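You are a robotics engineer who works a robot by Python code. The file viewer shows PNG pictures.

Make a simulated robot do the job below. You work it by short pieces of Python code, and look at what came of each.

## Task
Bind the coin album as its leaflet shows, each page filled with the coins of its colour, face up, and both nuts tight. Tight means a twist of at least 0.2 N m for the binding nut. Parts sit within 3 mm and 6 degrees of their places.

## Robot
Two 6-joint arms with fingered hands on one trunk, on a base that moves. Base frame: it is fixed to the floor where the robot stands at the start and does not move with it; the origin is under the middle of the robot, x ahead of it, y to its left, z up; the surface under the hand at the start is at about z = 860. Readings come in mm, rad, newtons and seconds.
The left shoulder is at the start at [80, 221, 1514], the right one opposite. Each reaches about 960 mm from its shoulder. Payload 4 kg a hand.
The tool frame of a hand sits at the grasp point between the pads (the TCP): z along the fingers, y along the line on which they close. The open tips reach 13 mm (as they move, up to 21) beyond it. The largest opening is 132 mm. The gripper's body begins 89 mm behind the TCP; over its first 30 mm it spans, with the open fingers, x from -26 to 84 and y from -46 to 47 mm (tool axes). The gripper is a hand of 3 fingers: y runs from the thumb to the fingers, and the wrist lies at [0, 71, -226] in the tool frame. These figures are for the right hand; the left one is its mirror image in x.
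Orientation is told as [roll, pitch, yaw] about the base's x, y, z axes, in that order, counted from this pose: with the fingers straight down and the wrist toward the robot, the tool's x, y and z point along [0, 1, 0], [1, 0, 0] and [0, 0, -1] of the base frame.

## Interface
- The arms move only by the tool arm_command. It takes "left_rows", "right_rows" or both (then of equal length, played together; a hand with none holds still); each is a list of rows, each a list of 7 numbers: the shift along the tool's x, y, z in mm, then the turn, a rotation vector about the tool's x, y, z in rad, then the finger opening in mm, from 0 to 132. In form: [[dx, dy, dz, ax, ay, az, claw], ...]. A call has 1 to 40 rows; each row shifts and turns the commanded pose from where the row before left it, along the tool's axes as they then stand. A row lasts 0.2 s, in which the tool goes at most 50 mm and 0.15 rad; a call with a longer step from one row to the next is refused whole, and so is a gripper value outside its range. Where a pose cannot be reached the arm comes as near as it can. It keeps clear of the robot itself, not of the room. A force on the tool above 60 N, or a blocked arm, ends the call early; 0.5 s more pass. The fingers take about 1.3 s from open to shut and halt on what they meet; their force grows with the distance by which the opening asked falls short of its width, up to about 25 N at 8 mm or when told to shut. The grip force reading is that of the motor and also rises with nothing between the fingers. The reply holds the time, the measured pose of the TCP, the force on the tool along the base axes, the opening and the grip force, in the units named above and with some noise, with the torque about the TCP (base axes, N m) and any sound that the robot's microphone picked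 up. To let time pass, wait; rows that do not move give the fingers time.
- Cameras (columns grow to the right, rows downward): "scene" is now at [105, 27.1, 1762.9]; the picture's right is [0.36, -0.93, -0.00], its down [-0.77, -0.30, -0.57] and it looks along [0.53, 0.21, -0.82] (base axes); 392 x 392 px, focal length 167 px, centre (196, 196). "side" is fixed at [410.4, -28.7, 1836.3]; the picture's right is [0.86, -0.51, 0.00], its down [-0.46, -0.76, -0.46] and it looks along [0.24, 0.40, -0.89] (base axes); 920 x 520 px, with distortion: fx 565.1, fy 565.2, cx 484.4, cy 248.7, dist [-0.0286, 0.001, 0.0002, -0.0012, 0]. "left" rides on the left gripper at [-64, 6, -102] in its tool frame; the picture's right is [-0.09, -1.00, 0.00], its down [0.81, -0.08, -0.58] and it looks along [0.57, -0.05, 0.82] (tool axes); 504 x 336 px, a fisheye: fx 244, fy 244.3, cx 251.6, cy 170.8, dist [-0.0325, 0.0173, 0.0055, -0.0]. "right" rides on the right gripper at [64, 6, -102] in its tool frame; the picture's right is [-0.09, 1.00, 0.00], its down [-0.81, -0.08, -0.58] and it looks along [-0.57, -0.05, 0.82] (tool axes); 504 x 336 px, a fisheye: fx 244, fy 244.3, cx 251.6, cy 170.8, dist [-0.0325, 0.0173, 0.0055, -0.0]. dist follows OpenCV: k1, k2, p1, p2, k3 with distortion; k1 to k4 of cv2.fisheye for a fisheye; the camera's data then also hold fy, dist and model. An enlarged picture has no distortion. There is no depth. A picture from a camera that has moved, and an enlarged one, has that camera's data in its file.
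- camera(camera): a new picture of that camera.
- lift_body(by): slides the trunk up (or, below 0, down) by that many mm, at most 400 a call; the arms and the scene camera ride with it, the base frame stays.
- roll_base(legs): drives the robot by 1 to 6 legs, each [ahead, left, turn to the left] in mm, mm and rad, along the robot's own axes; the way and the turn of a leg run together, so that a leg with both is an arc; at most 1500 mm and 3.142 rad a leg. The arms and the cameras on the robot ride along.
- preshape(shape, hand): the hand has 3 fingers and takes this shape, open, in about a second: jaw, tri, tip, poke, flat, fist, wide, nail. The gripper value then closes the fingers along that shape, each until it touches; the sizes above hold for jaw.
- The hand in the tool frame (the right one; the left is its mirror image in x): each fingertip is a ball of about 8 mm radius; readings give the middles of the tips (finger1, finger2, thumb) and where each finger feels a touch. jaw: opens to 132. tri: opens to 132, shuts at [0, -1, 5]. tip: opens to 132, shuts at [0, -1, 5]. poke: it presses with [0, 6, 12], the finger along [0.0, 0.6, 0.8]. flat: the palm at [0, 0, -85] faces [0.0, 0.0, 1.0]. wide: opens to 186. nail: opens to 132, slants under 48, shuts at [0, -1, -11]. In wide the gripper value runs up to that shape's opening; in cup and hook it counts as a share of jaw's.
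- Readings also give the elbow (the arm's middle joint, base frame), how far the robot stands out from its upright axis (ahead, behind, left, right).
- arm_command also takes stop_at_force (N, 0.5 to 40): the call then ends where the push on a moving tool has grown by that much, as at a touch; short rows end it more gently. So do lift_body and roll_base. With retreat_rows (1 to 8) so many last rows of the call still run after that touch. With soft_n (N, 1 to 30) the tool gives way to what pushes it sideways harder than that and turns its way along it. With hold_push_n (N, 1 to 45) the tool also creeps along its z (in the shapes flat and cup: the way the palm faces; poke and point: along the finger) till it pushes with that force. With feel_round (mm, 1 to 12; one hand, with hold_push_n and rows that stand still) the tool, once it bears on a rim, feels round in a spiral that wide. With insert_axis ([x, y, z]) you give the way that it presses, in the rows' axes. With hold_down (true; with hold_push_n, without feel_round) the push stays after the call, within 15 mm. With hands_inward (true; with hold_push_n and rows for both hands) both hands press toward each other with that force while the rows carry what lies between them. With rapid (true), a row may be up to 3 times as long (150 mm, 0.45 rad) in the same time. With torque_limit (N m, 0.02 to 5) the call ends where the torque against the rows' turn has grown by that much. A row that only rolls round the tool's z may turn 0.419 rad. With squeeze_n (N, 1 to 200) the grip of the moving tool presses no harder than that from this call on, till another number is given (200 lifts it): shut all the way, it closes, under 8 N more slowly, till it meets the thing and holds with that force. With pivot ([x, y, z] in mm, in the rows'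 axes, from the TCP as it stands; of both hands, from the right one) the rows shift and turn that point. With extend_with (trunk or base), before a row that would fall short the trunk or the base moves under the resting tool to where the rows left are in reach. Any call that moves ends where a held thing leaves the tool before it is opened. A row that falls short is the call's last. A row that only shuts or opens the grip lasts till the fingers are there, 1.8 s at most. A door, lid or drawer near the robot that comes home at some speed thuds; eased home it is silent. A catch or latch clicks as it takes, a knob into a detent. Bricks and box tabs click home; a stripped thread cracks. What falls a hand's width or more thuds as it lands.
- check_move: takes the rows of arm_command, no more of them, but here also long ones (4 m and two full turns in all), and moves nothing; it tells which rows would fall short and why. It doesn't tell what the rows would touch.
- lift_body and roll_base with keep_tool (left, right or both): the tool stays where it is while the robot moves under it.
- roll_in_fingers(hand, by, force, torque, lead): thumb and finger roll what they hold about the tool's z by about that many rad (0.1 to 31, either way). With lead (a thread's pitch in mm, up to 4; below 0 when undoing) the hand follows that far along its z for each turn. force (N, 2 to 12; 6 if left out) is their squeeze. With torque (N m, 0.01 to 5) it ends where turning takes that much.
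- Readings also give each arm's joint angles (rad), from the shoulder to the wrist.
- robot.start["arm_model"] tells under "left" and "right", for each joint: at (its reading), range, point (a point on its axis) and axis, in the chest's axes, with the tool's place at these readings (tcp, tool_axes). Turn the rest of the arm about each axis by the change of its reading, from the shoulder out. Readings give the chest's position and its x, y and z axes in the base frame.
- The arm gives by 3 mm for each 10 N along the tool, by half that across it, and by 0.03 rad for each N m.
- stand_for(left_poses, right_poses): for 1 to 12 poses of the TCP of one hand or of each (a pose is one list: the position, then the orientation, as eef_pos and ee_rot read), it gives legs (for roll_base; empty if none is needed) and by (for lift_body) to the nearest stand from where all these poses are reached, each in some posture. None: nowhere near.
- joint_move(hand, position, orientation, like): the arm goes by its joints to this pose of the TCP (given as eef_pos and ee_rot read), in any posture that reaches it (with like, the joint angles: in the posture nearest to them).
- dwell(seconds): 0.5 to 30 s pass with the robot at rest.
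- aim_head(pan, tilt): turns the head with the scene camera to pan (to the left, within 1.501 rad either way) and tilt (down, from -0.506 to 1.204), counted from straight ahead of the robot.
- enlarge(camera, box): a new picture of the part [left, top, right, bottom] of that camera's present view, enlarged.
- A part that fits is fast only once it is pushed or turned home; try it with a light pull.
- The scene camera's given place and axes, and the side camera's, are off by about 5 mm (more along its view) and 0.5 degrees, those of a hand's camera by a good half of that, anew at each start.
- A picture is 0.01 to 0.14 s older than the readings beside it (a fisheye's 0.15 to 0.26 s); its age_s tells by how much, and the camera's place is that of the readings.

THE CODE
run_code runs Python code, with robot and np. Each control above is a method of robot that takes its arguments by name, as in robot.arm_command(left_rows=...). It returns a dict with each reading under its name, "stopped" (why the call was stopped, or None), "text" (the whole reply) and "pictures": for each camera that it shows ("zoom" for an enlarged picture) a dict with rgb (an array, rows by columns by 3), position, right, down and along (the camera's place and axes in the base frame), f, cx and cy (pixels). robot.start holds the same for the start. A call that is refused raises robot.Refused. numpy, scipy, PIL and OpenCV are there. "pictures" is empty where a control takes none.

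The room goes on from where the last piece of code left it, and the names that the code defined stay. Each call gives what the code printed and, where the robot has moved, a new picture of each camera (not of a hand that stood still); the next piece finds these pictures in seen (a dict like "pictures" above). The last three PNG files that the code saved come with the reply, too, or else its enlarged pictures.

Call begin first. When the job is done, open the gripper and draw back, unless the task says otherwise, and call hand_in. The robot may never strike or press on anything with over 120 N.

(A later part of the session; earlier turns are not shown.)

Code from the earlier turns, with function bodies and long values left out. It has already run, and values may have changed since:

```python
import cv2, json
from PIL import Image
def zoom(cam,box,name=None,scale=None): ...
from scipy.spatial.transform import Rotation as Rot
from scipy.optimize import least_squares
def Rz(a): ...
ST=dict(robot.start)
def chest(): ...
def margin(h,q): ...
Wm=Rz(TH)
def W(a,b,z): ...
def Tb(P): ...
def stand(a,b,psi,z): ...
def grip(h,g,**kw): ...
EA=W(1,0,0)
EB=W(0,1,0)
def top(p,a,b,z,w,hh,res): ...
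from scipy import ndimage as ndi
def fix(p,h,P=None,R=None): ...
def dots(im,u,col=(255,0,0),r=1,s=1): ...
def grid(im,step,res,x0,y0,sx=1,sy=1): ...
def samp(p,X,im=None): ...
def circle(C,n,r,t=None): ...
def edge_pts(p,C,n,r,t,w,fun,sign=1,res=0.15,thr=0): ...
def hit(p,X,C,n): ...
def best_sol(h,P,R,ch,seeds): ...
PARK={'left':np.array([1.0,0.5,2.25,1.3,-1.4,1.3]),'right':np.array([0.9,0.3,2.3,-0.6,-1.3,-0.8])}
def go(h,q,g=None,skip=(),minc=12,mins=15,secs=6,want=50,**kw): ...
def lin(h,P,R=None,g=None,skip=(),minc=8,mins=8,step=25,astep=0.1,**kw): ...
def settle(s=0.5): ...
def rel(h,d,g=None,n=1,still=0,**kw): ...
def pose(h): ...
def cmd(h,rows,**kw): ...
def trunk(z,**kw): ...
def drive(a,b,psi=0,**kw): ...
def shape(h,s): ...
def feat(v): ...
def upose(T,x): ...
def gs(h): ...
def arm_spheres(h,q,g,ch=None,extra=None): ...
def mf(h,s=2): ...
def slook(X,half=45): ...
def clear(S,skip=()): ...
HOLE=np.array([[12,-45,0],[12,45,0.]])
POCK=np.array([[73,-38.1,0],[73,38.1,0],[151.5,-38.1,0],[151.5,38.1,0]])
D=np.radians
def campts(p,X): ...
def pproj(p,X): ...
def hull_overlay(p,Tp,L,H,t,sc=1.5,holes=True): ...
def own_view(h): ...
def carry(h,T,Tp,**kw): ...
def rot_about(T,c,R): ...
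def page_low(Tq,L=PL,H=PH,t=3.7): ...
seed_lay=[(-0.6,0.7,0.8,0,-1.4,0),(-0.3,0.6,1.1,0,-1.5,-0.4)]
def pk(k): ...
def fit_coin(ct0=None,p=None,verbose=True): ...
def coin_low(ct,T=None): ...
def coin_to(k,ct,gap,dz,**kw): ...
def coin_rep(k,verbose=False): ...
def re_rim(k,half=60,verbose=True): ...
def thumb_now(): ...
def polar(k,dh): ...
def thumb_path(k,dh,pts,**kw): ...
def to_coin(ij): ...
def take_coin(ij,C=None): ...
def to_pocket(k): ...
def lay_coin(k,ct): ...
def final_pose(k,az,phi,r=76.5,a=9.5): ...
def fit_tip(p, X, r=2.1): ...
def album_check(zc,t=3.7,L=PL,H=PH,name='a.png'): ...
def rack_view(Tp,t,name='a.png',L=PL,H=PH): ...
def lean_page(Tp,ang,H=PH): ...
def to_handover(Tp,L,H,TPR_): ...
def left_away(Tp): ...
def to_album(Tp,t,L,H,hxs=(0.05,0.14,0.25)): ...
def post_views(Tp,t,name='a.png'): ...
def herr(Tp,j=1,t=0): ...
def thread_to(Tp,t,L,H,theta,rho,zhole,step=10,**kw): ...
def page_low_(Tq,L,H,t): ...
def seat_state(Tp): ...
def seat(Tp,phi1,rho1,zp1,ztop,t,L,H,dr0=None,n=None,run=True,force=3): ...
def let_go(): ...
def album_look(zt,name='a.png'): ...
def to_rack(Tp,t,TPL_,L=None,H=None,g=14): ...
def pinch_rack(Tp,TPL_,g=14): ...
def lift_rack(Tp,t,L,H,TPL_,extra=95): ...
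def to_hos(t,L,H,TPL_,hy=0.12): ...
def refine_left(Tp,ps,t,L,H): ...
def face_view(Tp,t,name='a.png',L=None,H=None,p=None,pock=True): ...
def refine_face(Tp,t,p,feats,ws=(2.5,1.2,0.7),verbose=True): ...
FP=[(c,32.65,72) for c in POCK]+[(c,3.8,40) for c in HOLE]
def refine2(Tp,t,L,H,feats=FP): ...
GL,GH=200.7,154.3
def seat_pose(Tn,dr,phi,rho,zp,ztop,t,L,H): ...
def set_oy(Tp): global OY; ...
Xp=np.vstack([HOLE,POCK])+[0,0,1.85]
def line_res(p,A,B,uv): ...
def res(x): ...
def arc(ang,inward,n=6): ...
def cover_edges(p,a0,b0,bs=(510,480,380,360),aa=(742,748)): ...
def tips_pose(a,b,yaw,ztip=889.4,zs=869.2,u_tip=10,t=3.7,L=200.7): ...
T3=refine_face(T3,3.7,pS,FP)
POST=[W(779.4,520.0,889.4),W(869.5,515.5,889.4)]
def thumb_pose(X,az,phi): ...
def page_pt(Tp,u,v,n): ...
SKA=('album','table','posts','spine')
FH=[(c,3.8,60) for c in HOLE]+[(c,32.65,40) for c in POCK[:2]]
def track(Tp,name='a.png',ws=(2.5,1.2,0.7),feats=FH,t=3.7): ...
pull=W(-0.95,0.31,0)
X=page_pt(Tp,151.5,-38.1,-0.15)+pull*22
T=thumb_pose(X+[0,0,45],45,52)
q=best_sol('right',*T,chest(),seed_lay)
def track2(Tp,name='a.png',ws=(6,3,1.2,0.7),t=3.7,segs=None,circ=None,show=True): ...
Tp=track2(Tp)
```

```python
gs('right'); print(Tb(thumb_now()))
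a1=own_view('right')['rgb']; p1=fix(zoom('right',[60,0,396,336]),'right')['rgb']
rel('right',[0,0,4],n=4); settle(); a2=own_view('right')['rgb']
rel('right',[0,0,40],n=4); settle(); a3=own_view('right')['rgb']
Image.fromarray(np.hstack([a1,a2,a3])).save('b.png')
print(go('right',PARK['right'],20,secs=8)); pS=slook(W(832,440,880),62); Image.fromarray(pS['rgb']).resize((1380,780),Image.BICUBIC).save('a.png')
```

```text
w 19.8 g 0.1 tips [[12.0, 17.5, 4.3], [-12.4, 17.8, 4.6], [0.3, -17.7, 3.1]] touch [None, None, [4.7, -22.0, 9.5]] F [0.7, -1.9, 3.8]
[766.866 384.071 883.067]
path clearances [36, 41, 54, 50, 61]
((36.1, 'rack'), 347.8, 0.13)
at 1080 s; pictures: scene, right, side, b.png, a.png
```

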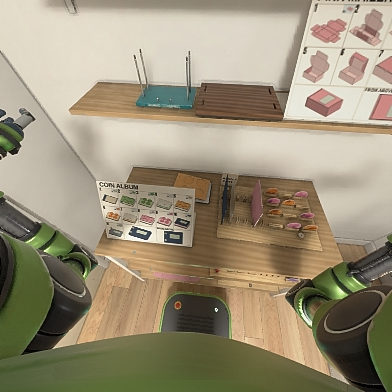

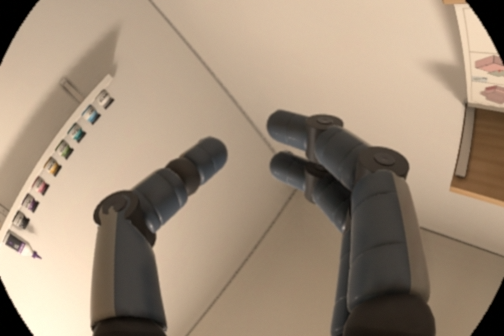

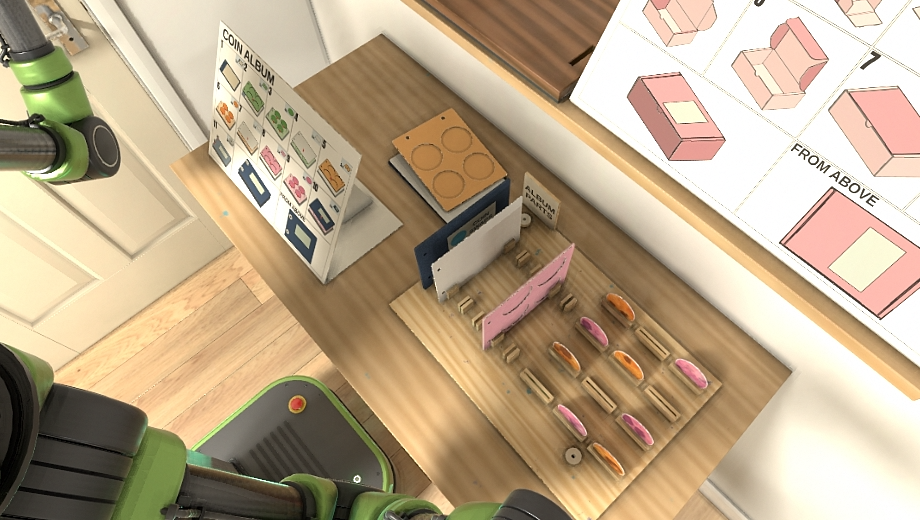

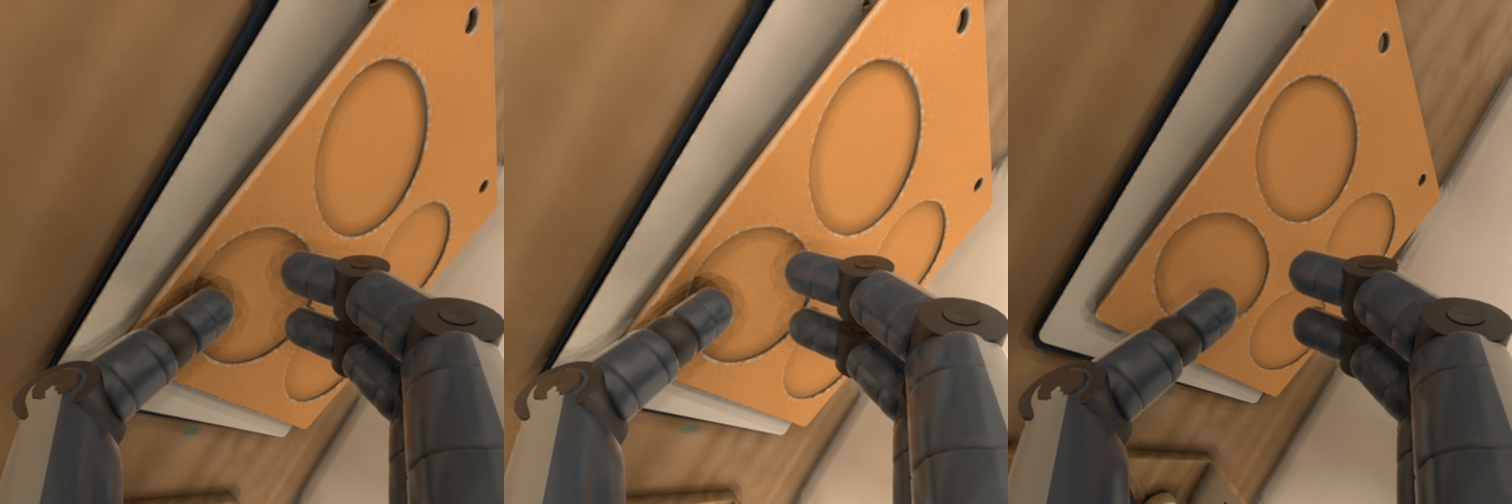

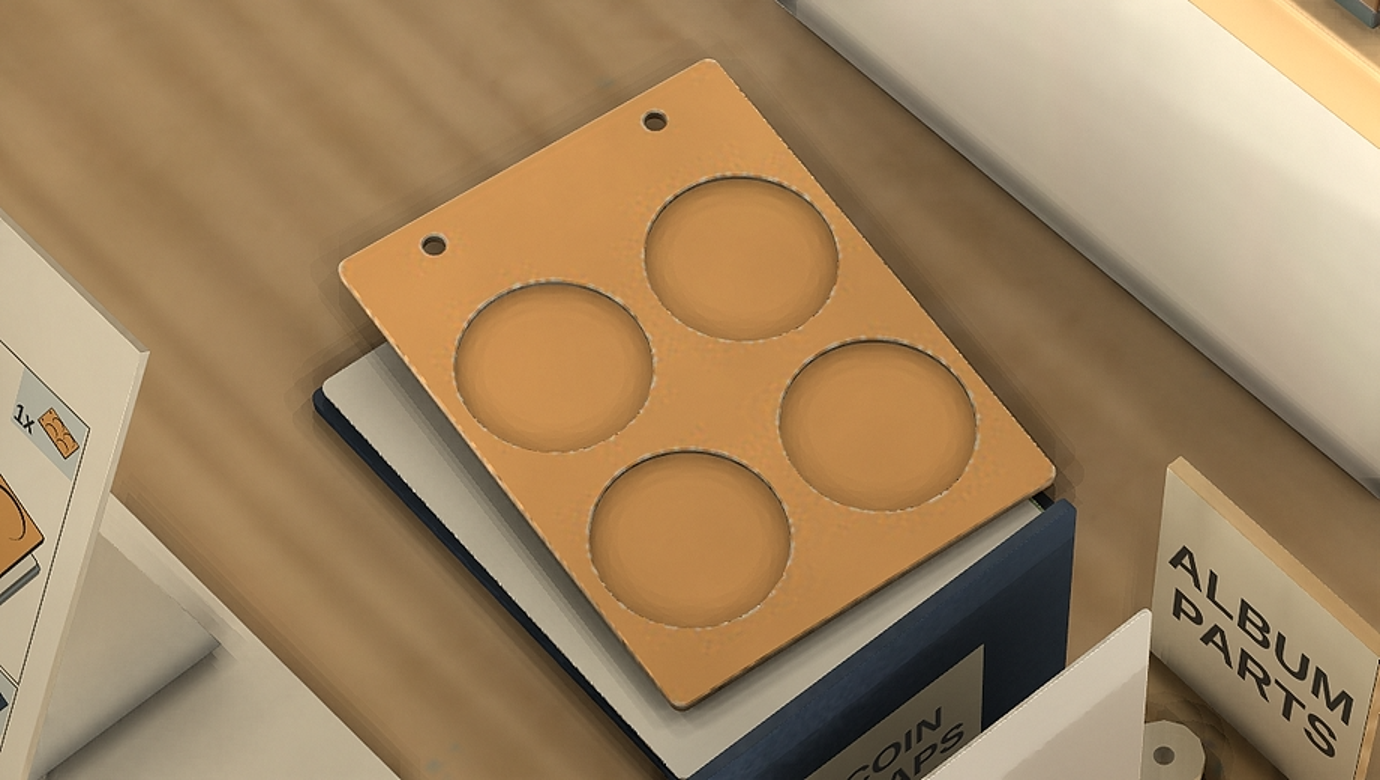

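```python
uv=np.array([(433,244),(654,121),(554,366),(742,258),(690,538),(878,425)])/1.5
def supp_res(T,zs=869.2):
    return [(POST[0]-T[0])@T[1][:,2]+1.85,(POST[1]-T[0])@T[1][:,2]+1.85,page_low_(T,GL,GH,3.7)[2:].min()-zs]
def res(x):
    T=upose(T3,x); return np.r_[(pproj(pS,T[0]+Xp@T[1].T)-uv).ravel(),supp_res(T)]
s=least_squares(res,np.zeros(6)); T5=upose(T3,s.x); print(s.fun.round(1)); T5=refine_face(T5,3.7,pS,FP)
print(page_low(T5),T5[1][:,2]@Wm,'yaw',np.degrees(np.arctan2(T5[1][:,1]@EB,T5[1][:,1]@EA)),[((x-T5[0])@T5[1]).round(1) for x in POST])
face_view(T5,3.7,p=pS,name='b.png')
print(cover_edges(pS,733,527,tuple(range(520,340,-15))))
Image.fromarray(grid(top(pS,820,440,869,920,800,0.28),20,0.28,440,820,-1,-1)).save('c.png')
```

```text
[ 0.8  0.7  0.3  0.4 -0.1 -0.4 -0.7 -0.6 -0.1  0.1 -0.2 -0.1 -0.1 -0.5 -0.4]
face inliers 263 / 368 holes [[802.9, 535.9, 893.5], [892.2, 524.9, 893.2]]
[893.2 892.6 868.8 869.4] [-0.01  -0.118  0.993] yaw -6.999179019066284 [array([ 31. , -66.4,  -2. ]), array([24.5, 23.6, -2.4])]
(array([739.35, 738.55, 737.8 , 739.95, 739.5 , 738.65, 737.9 , 737.15, 736.35, 735.6 , 734.8 , 734.05]), array([532.9 , 533.45]))
at 1080 s; pictures: b.png, c.png
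```

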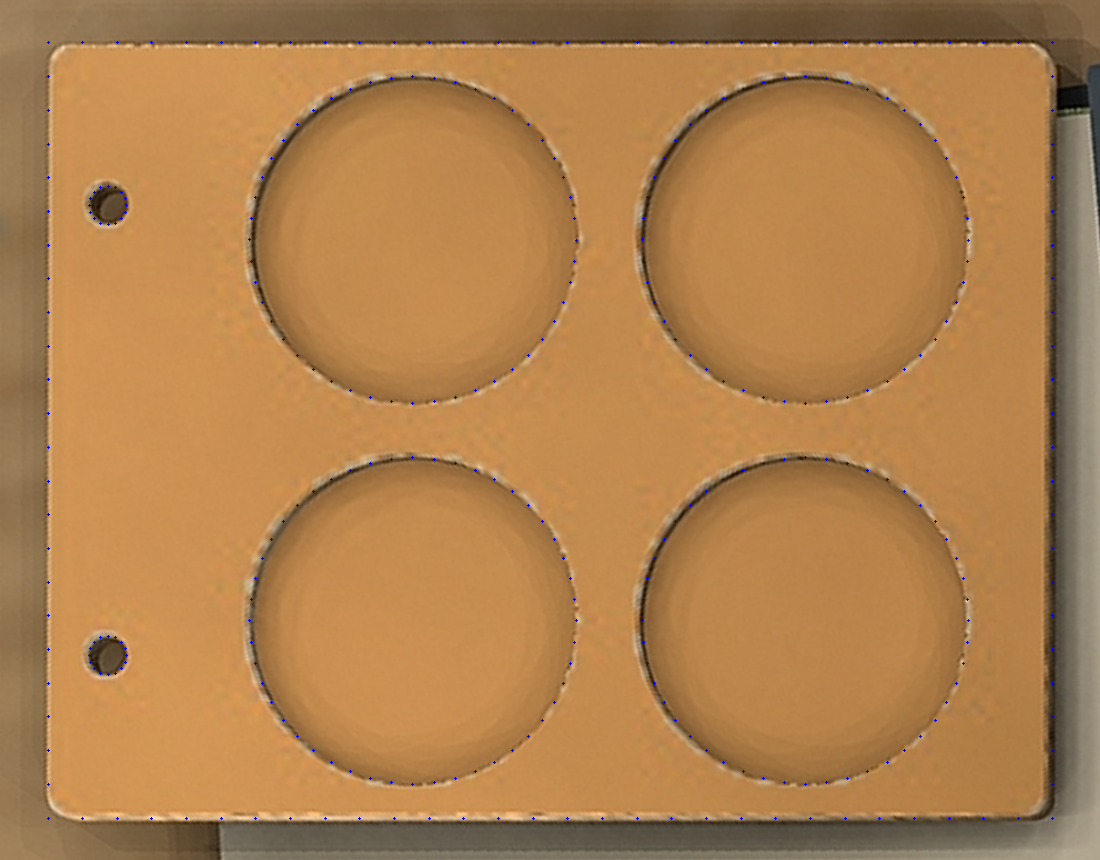

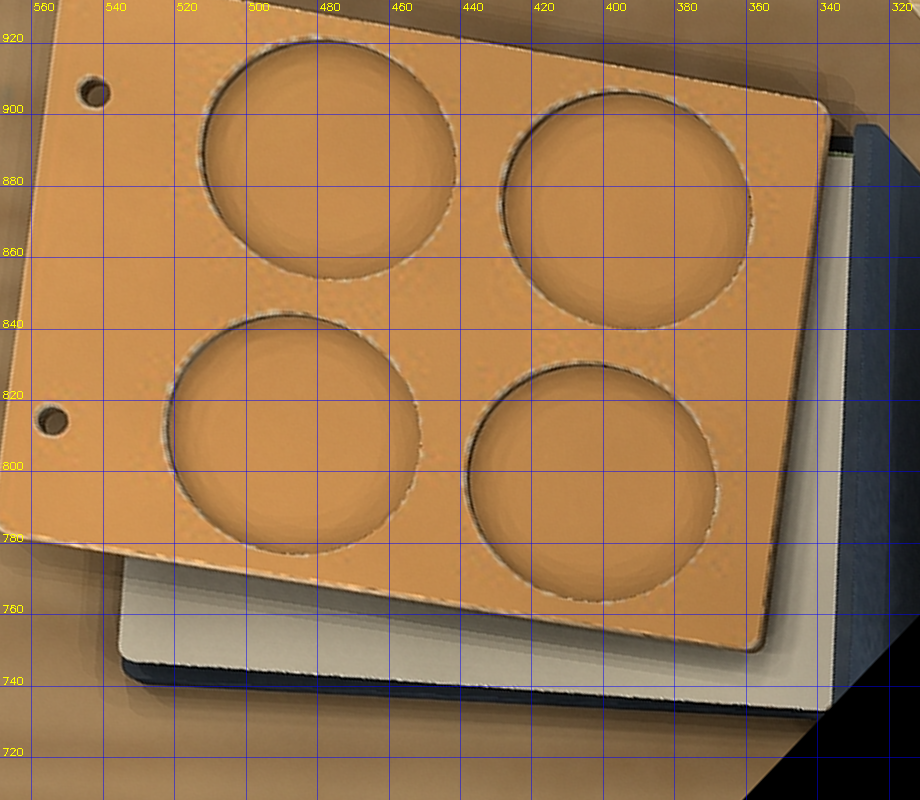

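```python
Tp=T5
def goal_page():
    m=Tb((POST[0]+POST[1])/2); d=Tb(POST[1]-POST[0]); return tips_pose(m[0],m[1]+0.2,np.degrees(np.arctan2(d[1],d[0])),u_tip=13)
def cage_pose(Tp,u,lam,zt=-6.0,dn=1.5,sy=-1):
    R=Tp[1]@np.stack([np.cross([0,sy,0],[0,0,-1]),[0,sy,0],[0,0,-1]],1); R=Rot.from_rotvec(Tp[1][:,1]*D(lam)).as_matrix()@R
    return (page_pt(Tp,u,0,dn)-R[:,2]*zt,R)
print(Tb(cage_pose(Tp,110,10)[1][:,2]))
Tg=goal_page(); seed_c=[(-0.5,0.6,1.0,0,-1.2,-2.7),(-0.5,0.4,1.3,-0.3,-1.2,-2.6),(-0.5,0.8,0.7,0.4,-1.0,-2.8)]
for st in ((108,350,0,1410),(108,350,0,1340),(108,290,0,1330),(108,400,0,1400)):
    ch=stand(*st); print(st)
    for u in(100,120):
        o=[]
        for lam in(-15,-8,0,8,15):
            cs=[];m=9
            for T in(cage_pose(Tp,u,lam),cage_pose(Tg,u,lam),cage_pose(Tp,u,lam,dn=50)):
                q=best_sol('right',*T,ch,seed_c)
                if q is None: cs.append((-99,'')); continue
                cs.append(clear(arm_spheres('right',q,175,ch),SKA)); m=min(m,margin('right',q))
            o.append((lam,round(min(cs)[0]),min(cs)[1][:4],round(m,2)))
        print(' ',u,o)
```

```text
[ 0.031  0.288 -0.957]
(108, 350, 0, 1410)
  100 [(-15, -99, '', 9), (-8, -99, '', 0.47), (0, 0, 'leaf', 0.34), (8, 23, 'leaf', 0.5), (15, 31, 'rack', 0.44)]
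  120 [(-15, -99, '', 0.35), (-8, -99, '', 0.57), (0, 16, 'leaf', 0.51), (8, 36, 'rack', 0.45), (15, 22, 'rack', 0.4)]
(108, 350, 0, 1340)
  100 [(-15, -99, '', 0.53), (-8, -17, 'leaf', 0.49), (0, 6, 'leaf', 0.47), (8, 15, 'rack', 0.45), (15, 2, 'rack', 0.44)]
  120 [(-15, -20, 'leaf', 0.48), (-8, -2, 'leaf', 0.45), (0, 18, 'leaf', 0.43), (8, 6, 'rack', 0.42), (15, -10, 'rack', 0.4)]
(108, 290, 0, 1330)
  100 [(-15, -99, '', 9), (-8, -99, '', 0.38), (0, 13, 'leaf', 0.41), (8, 10, 'rack', 0.57), (15, -2, 'rack', 0.55)]
  120 [(-15, -99, '', 0.38), (-8, -99, '', 0.58), (0, 17, 'rack', 0.55), (8, 2, 'rack', 0.53), (15, -10, 'rack', 0.51)]
(108, 400, 0, 1400)
  100 [(-15, -99, '', 0.52), (-8, -25, 'leaf', 0.47), (0, -6, 'leaf', 0.42), (8, 15, 'leaf', 0.38), (15, 28, 'rack', 0.33)]
  120 [(-15, -28, 'leaf', 0.45), (-8, -13, 'leaf', 0.42), (0, 8, 'leaf', 0.38), (8, 30, 'leaf', 0.34), (15, 17, 'rack', 0.29)]
at 1080 s; pictures: none, as the robot has not moved
```

```python
shape('right','wide'); grip('right',156); settle(); gs('right'); grip('right',174); settle(); gs('right')
T=cage_pose(Tp,110,7,zt=-1.5); q=best_sol('right',T[0]+[0,0,60],T[1],chest(),seed_c); print(q)
print(go('right',q,174,secs=12)); print(lin('right',T[0]+[0,0,14],T[1],174,skip=SKA,step=10)); settle(); gs('right')
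P,R=pose('right'); print([((P+R@np.array(t)-Tp[0])@Tp[1]).round(1) for t in ST['right_fingertips']])
p=fix(zoom('right',[100,0,404,304]),'right'); Image.fromarray(hull_overlay(p,Tp,GL,GH,3.7,sc=2)).save('b.png')
```

```text
w 151.3 g 0.0 tips [[11.6, 85.9, -2.4], [-12.0, 86.1, -2.3], [0.0, -86.7, -2.6]] touch None F [-0.5, 0.5, 0.8]
w 175.6 g 0.0 tips [[12.0, 95.5, -8.3], [-12.3, 94.7, -7.8], [0.1, -96.7, -9.9]] touch None F [1.3, -0.1, -0.2]
[-0.426  0.752  0.92  -0.216 -0.975 -2.448]
path clearances [43, 55, 40, 40, 28]
((24.8, 'leaflet'), 331.8, 0.26)
((23.3, 'leaflet'), 331.8, 0.56)
w 175.6 g 0.1 tips [[12.0, 95.5, -8.3], [-12.3, 94.7, -7.8], [0.1, -96.7, -9.9]] touch None F [-0.5, 0.8, 0.7]
[array([121.4, -95.8,  20.7]), array([ 97.3, -95.1,  23.3]), array([109.5,  96.3,  24. ])]
at 1094 s; pictures: scene, right, side, b.png
```

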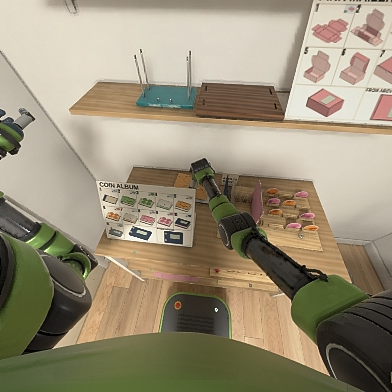

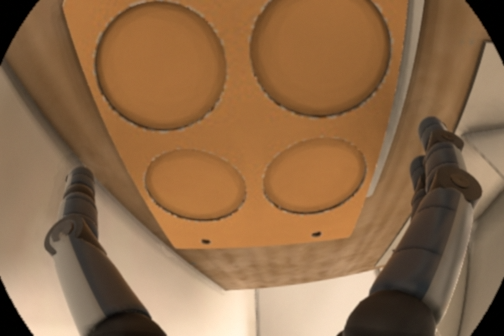

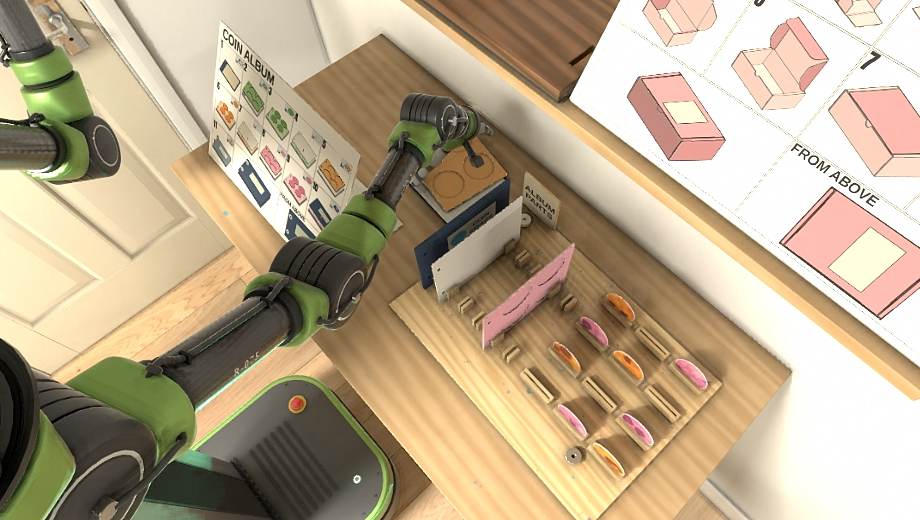

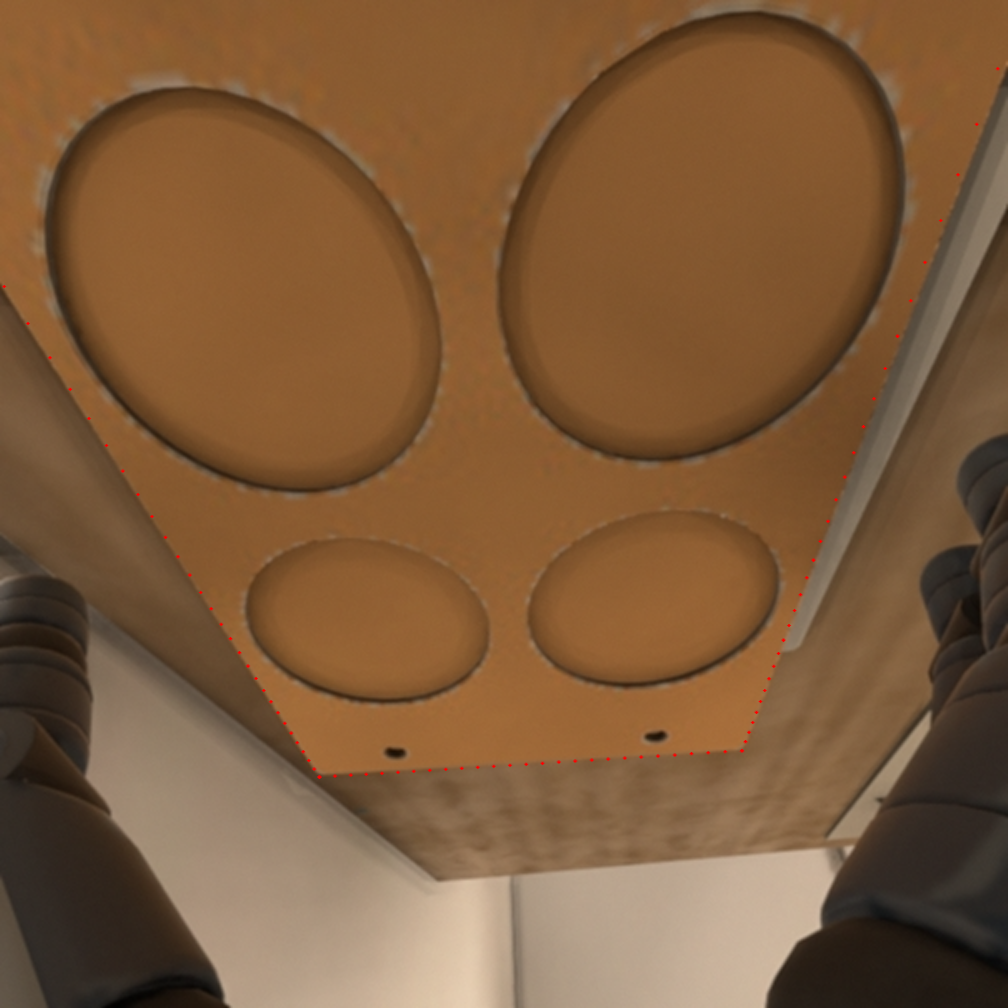

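```python
def hview(): return fix(zoom('right',[100,0,404,304]),'right')
def tips_in(Tp):
    P,R=pose('right'); print([((P+R@np.array(t)-Tp[0])@Tp[1]).round(1).tolist() for t in ST['right_fingertips']])
rel('right',[0,0,-14.3],n=7,stop_at_force=2); settle()
cmd('right',[[0,0,0,0,0,0,g] for g in(170,166,163,160,160)],squeeze_n=3); settle(); gs('right'); tips_in(Tp)
p=hview(); Tp=refine_face(Tp,3.7,p,FP[:4]); tips_in(Tp); Image.fromarray(hull_overlay(p,Tp,GL,GH,3.7,sc=2)).save('b.png')
```

```text
w 160.4 g 0.2 tips [[12.5, 88.2, -3.9], [-11.8, 88.1, -4.2], [0.5, -90.0, -5.4]] touch None F [-0.2, -0.6, -0.3]
[[123.0, -88.5, 2.4], [98.9, -88.4, 5.8], [111.0, 89.7, 5.6]]
face inliers 149 / 280 holes [[803.1, 534.9, 893.4], [892.4, 523.8, 893.0]]
[[122.1, -88.7, 2.4], [98.0, -88.7, 5.8], [109.8, 89.5, 5.6]]
at 1100 s; pictures: scene, right, side, b.png
```

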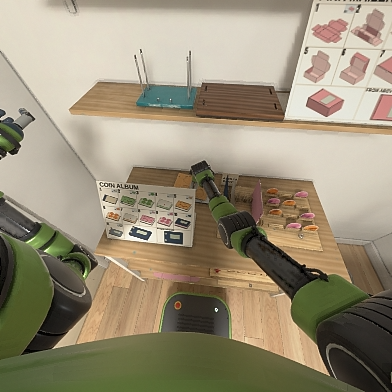

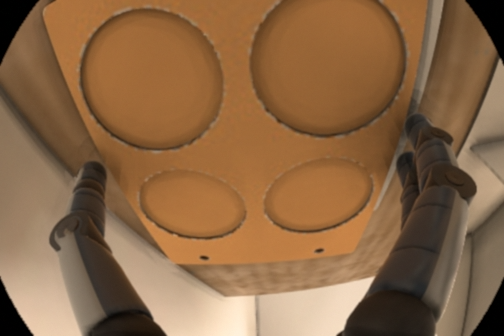

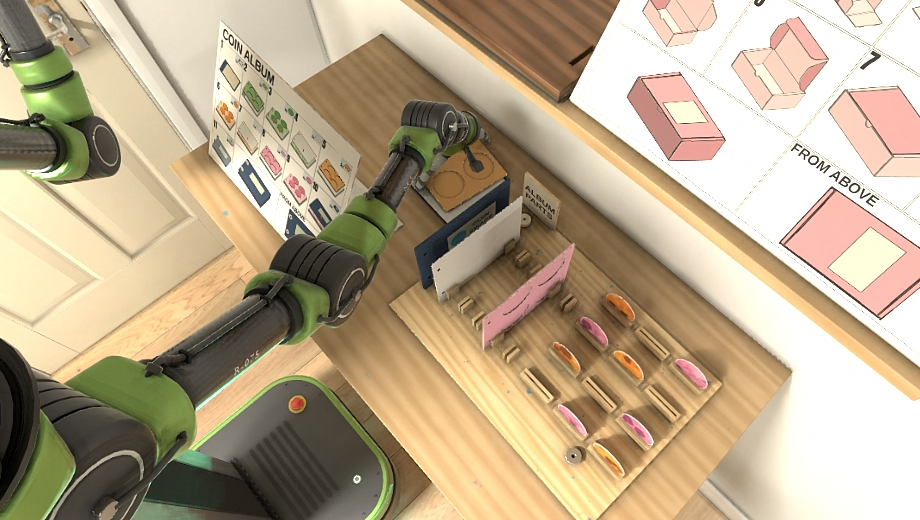

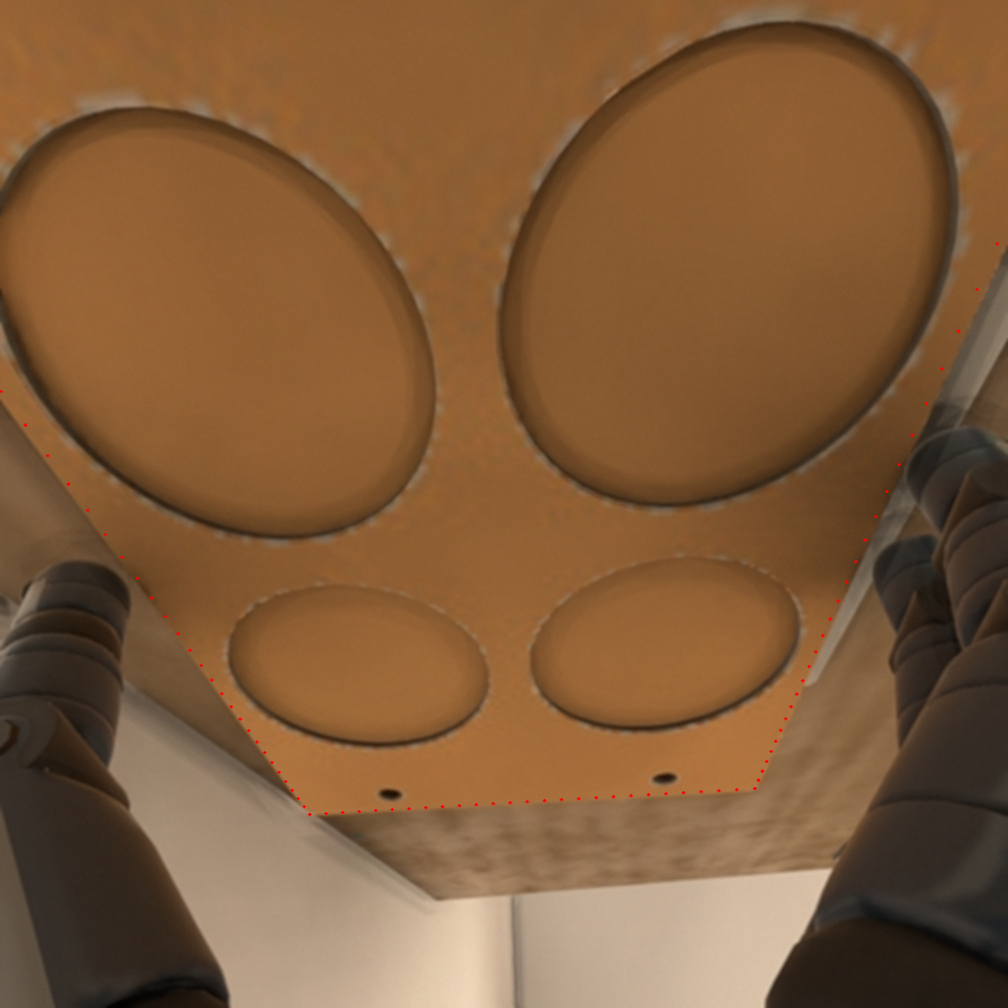

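```python
cmd('right',[[0,0,0,0,0,0,g] for g in(157,154,151,148,148,148)],squeeze_n=3); settle(); gs('right'); print(mf('right',1))
def hfit(Tp,name='b.png',ws=((3,True),(1.5,True),(1.0,False))):
    p=hview(); T=refine_face(Tp,3.7,p,FP,ws=(3,1.5,0.8)); tips_in(T); print('need',herr(T,0,3.7).round(1),herr(T,1,3.7).round(1))
    im=hull_overlay(p,T,GL,GH,3.7,sc=2)
    for c,r,n in FP: dots(im,pproj(p,circle(T[0]+T[1]@(c+[0,0,1.85]),T[1][:,2],r)[::(6 if r<5 else 2)]),(0,0,255),s=2)
    Image.fromarray(im).save(name); return T
Tp=hfit(Tp)
```

```text
w 153.8 g 3.2 tips [[12.3, 84.0, -0.6], [-12.6, 84.4, -1.6], [-0.1, -83.6, -1.1]] touch None F [0.3, -0.7, 1.6]
[0.261 0.196 1.   ]
face inliers 166 / 350 holes [[802.0, 532.2, 893.1], [891.2, 520.8, 892.7]]
[[118.9, -84.0, 0.3], [94.5, -84.8, 2.6], [105.5, 84.2, 1.4]]
need [-22.6 -12.4  -1.8] [-21.8  -5.6  -1.4]
at 1103 s; pictures: scene, right, side, b.png
```

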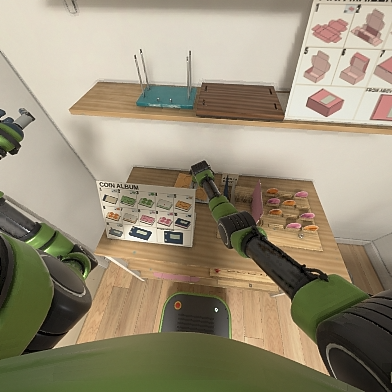

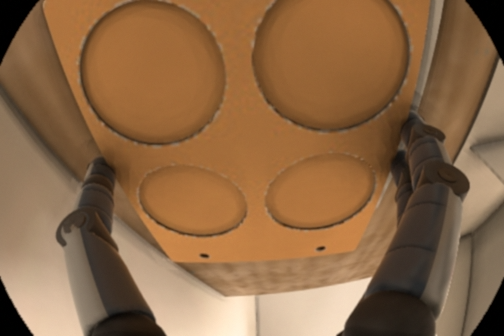

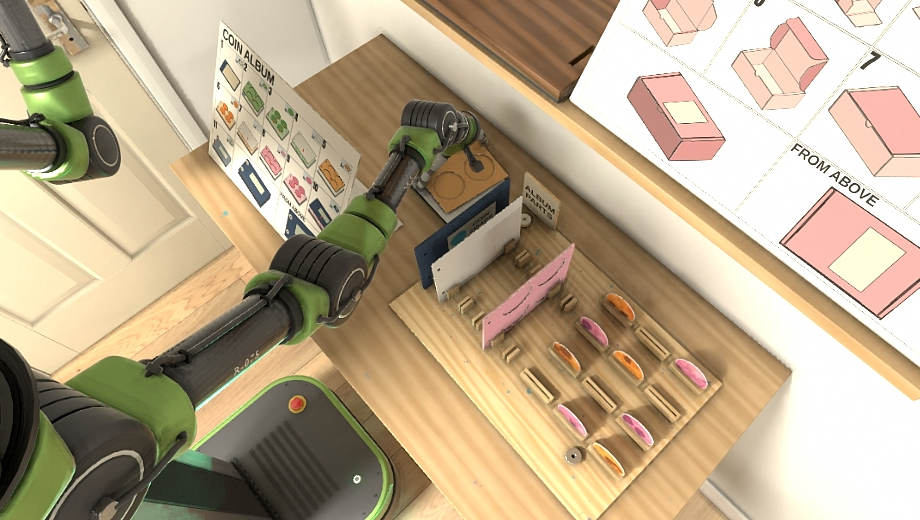

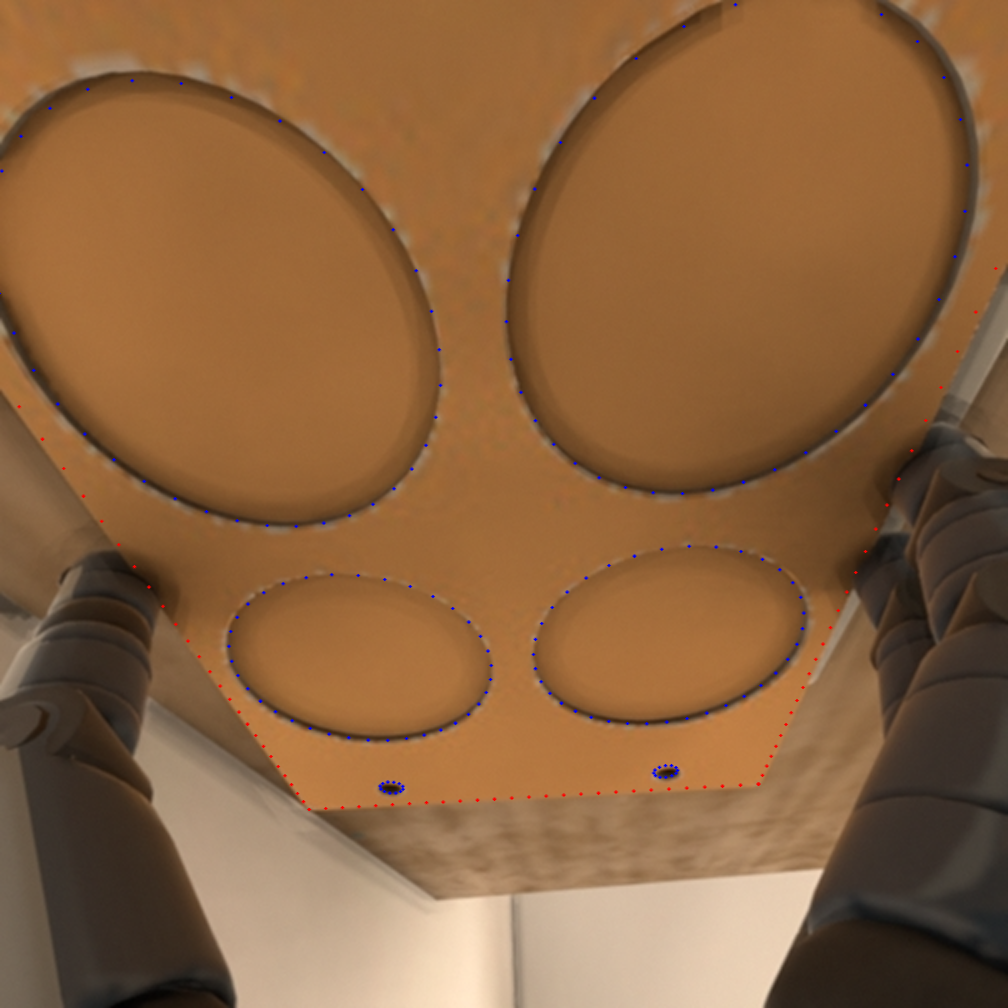

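```python
def fit6(Tp,t,views,ws=(3,1.5,0.8),extra=None,verbose=True):
    fun=lambda v: np.log(v.mean(-1)+8)
    for w in ws:
        O=[]
        for p,feats in views:
            o=[]
            for c,r,n in feats:
                X,st=edge_pts(p,Tp[0]+Tp[1]@(c+[0,0,t/2]),Tp[1][:,2],r,np.linspace(0,2*np.pi,n,endpoint=False),min(w+0.5,r*0.7),fun,1,res=0.1,thr=0.003)
                o+=[(*x,c[0],c[1],r) for x in X]
            if o: O.append((p,np.array(o)))
        def raw(x):
            T=upose(Tp,x); out=[]
            for p,o in O:
                Y=(hit(p,o[:,:3],T[0]+T[1][:,2]*t/2,T[1][:,2])-T[0])@T[1]; out.append(np.linalg.norm(Y[:,:2]-o[:,3:5],axis=1)-o[:,5])
            return out
        fs=max(0.15,w/5)
        def res(x):
            e=np.concatenate(raw(x)); e=np.sign(e)*fs*np.sqrt(np.log1p((e/fs)**2)); return np.r_[e,x*0.02,[] if extra is None else extra(upose(Tp,x))]
        s=least_squares(res,np.zeros(6)); E=raw(s.x); Tp=upose(Tp,s.x)
    if verbose: print('inl',[((np.abs(e)<0.3).sum(),len(e)) for e in E],'corners',page_low(Tp,GL,GH,t),'need',herr(Tp,0,t).round(1),herr(Tp,1,t).round(1))
    return Tp
def both_fit(Tp,ws=(3,1.5,0.8)):
    p=hview(); s_=slook(W(832,420,880),52); Th=fit6(Tp,3.7,[(p,FP)],ws); T=fit6(Th,3.7,[(p,FP),(s_,FP[2:4])],ws)
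    im=hull_overlay(p,T,GL,GH,3.7,sc=2); Image.fromarray(im).save('b.png'); Image.fromarray(hull_overlay(s_,T,GL,GH,3.7)).save('a.png'); tips_in(T); return T
Tp=both_fit(Tp)
def planar_move(Tp,frac,dz,bias=(0,0)):
    h=[Tp[0]+Tp[1]@(HOLE[j]-[0,0,1.85]) for j in(0,1)]; d=h[1]-h[0]; e=POST[1]-POST[0]; ang=np.arctan2(e[1],e[0])-np.arctan2(d[1],d[0])
    m=(h[0]+h[1])/2; tr=((POST[0]+POST[1])/2+W(*bias,0)-m)*[1,1,0]*frac+[0,0,dz]; print('move',Tb(tr).round(1),'turn',round(ang*frac,3))
    T=rot_about(pose('right'),m,Rz(ang*frac)); T=(T[0]+tr,T[1]); Tn,c=carry('right',T,Tp,skip=SKA,step=1.2,astep=0.01,stop_at_force=3); settle(); print(c,mf('right',1)); gs('right'); return Tn
Tp=planar_move(Tp,0.67,0.0); Tp=both_fit(Tp)
```

```text
inl [(np.int64(265), 349)] corners [893.3 892.  869.4 870.7] need [-22.4 -11.7  -2.3] [-21.6  -4.8  -1.5]
inl [(np.int64(269), 350), (np.int64(27), 114)] corners [893.3 892.  869.5 870.7] need [-22.4 -11.7  -2.3] [-21.6  -4.9  -1.5]
[[118.2, -83.9, -1.0], [93.9, -84.7, 1.4], [104.8, 84.3, 0.7]]
move [-14.7  -5.5   0. ] turn 0.051
((31.9, 'leaflet'), 333.7, 0.51) [0.491 0.081 0.61 ]
w 153.9 g 3.4 tips [[12.2, 82.6, -1.0], [-12.4, 84.3, -2.0], [0.8, -82.8, -0.8]] touch [None, None, [-0.1, -75.7, -2.9]] F [-0.3, 0.2, 0.0]
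inl [(np.int64(249), 345)] corners [891.8 891.2 869.6 870.2] need [-8.7 -3.1 -1. ] [-8.3  0.4 -0.6]
inl [(np.int64(250), 347), (np.int64(26), 113)] corners [891.8 891.1 869.6 870.2] need [-8.8 -3.2 -0.9] [-8.3  0.4 -0.6]
[[117.6, -81.4, -1.5], [93.4, -83.4, 2.9], [104.1, 83.8, -0.3]]
at 1107 s; pictures: scene, right, side, b.png, a.png
```

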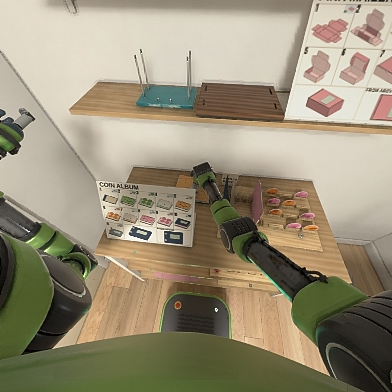

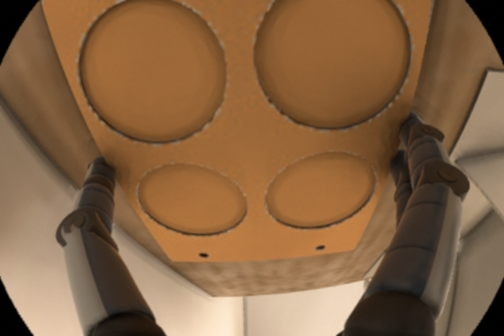

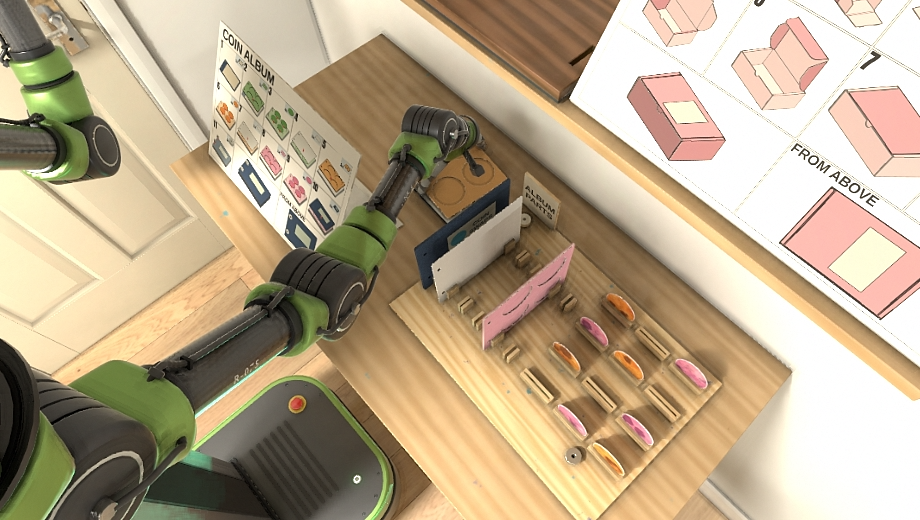

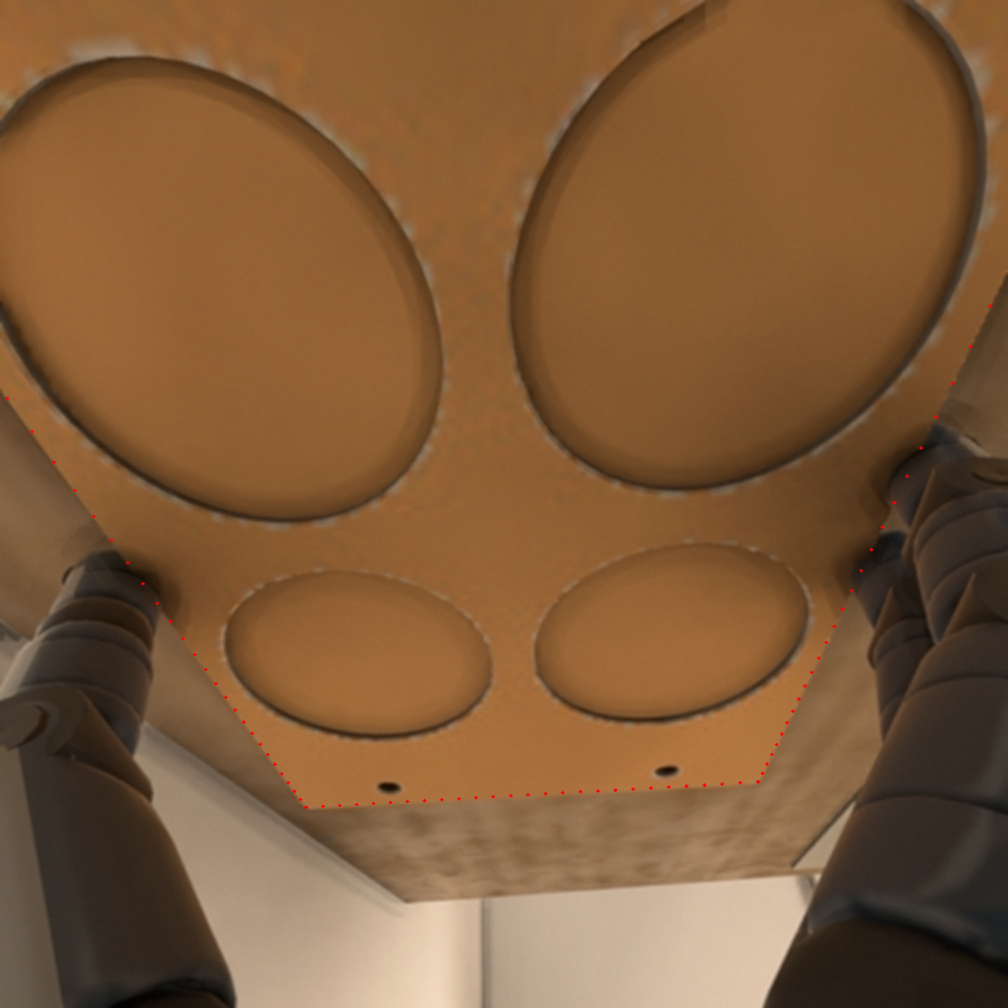

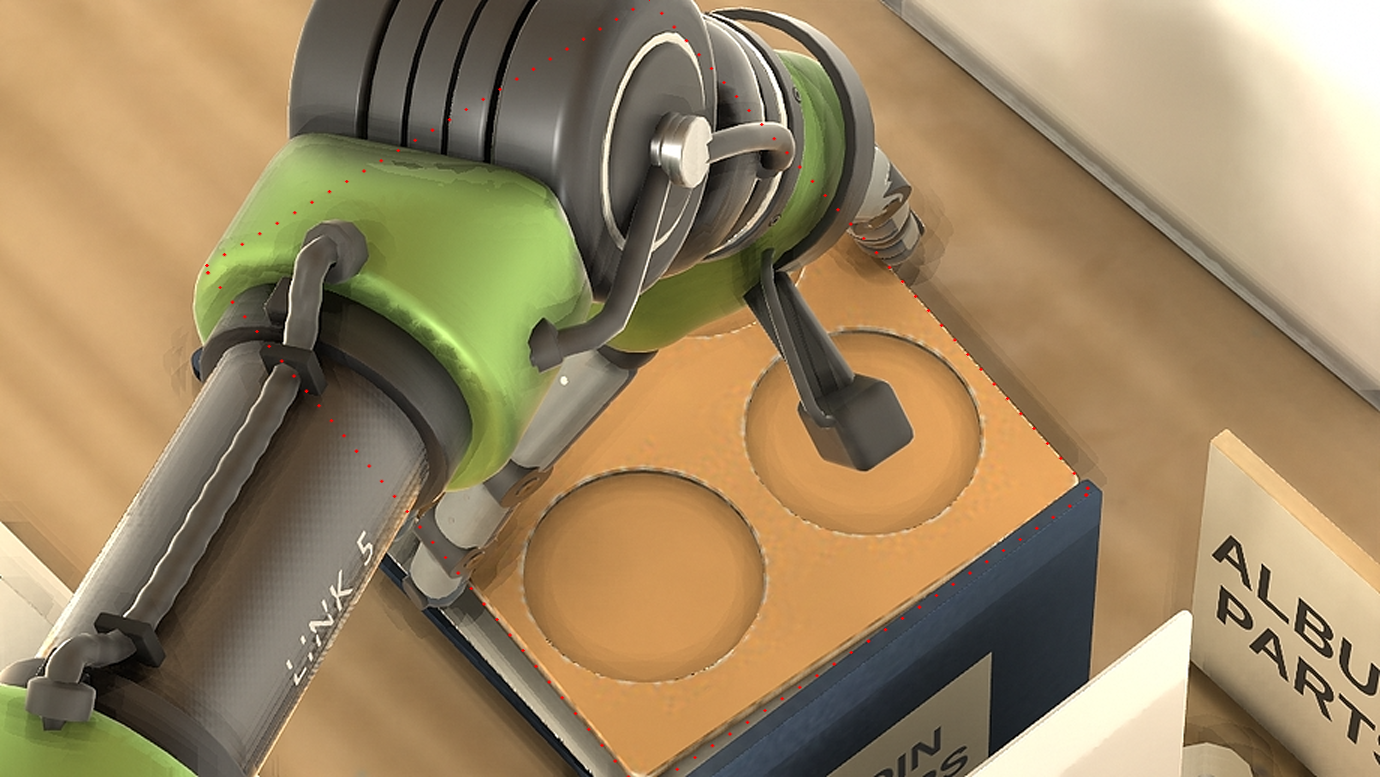

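```python
def side_fit(Tp,name='a.png'):
    s_=slook(W(822,385,875),40); h=Tb(Tp[0]+HOLE@Tp[1].T); m=h.mean(0); d=h[1]-h[0]; ut=float(np.mean([((x-Tp[0])@Tp[1])[0] for x in POST]))
    T=tips_pose(m[0],m[1],np.degrees(np.arctan2(d[1],d[0])),u_tip=ut+1.5); T=refine_face(T,3.7,s_,[(c,32.65,120) for c in POCK[2:]],ws=(4,2,1,0.6))
    print('side need',herr(T,0,3.7).round(1),herr(T,1,3.7).round(1))
    im=hull_overlay(s_,T,GL,GH,3.7)
    for c in POCK[2:]: dots(im,pproj(s_,circle(T[0]+T[1]@(c+[0,0,1.85]),T[1][:,2],32.65)[::2]),(0,0,255),s=1.5)
    Image.fromarray(im).save(name); return T
Ts=side_fit(Tp); Ts=planar_move(Ts,0.7,-0.3); Ts=side_fit(Ts); Th=fit6(Ts,3.7,[(hview(),FP)])
```

```text
face inliers 216 / 236 holes [[788.5, 524.9, 891.9], [878.1, 516.8, 891.8]]
side need [-9.1 -5.1 -0.6] [-8.7 -1.5 -0.6]
move [-6.2 -2.3 -0.3] turn 0.028
((36.3, 'leaflet'), 335.9, 0.47) [-0.145 -0.315  0.6  ]
w 153.8 g 2.8 tips [[12.2, 82.6, -1.0], [-12.4, 84.3, -2.0], [0.8, -82.8, -0.8]] touch [None, None, [0.3, -75.9, -2.8]] F [0.4, 0.3, 0.3]
face inliers 208 / 238 holes [[783.4, 522.5, 891.7], [873.2, 516.0, 891.6]]
side need [-4.  -2.7 -0.4] [-3.7 -0.7 -0.3]
inl [(np.int64(252), 349)] corners [891.3 891.  869.  869.4] need [-4.2 -0.4 -0.6] [-3.8  1.8 -0.3]
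at 1110 s; pictures: scene, right, side, a.png
```

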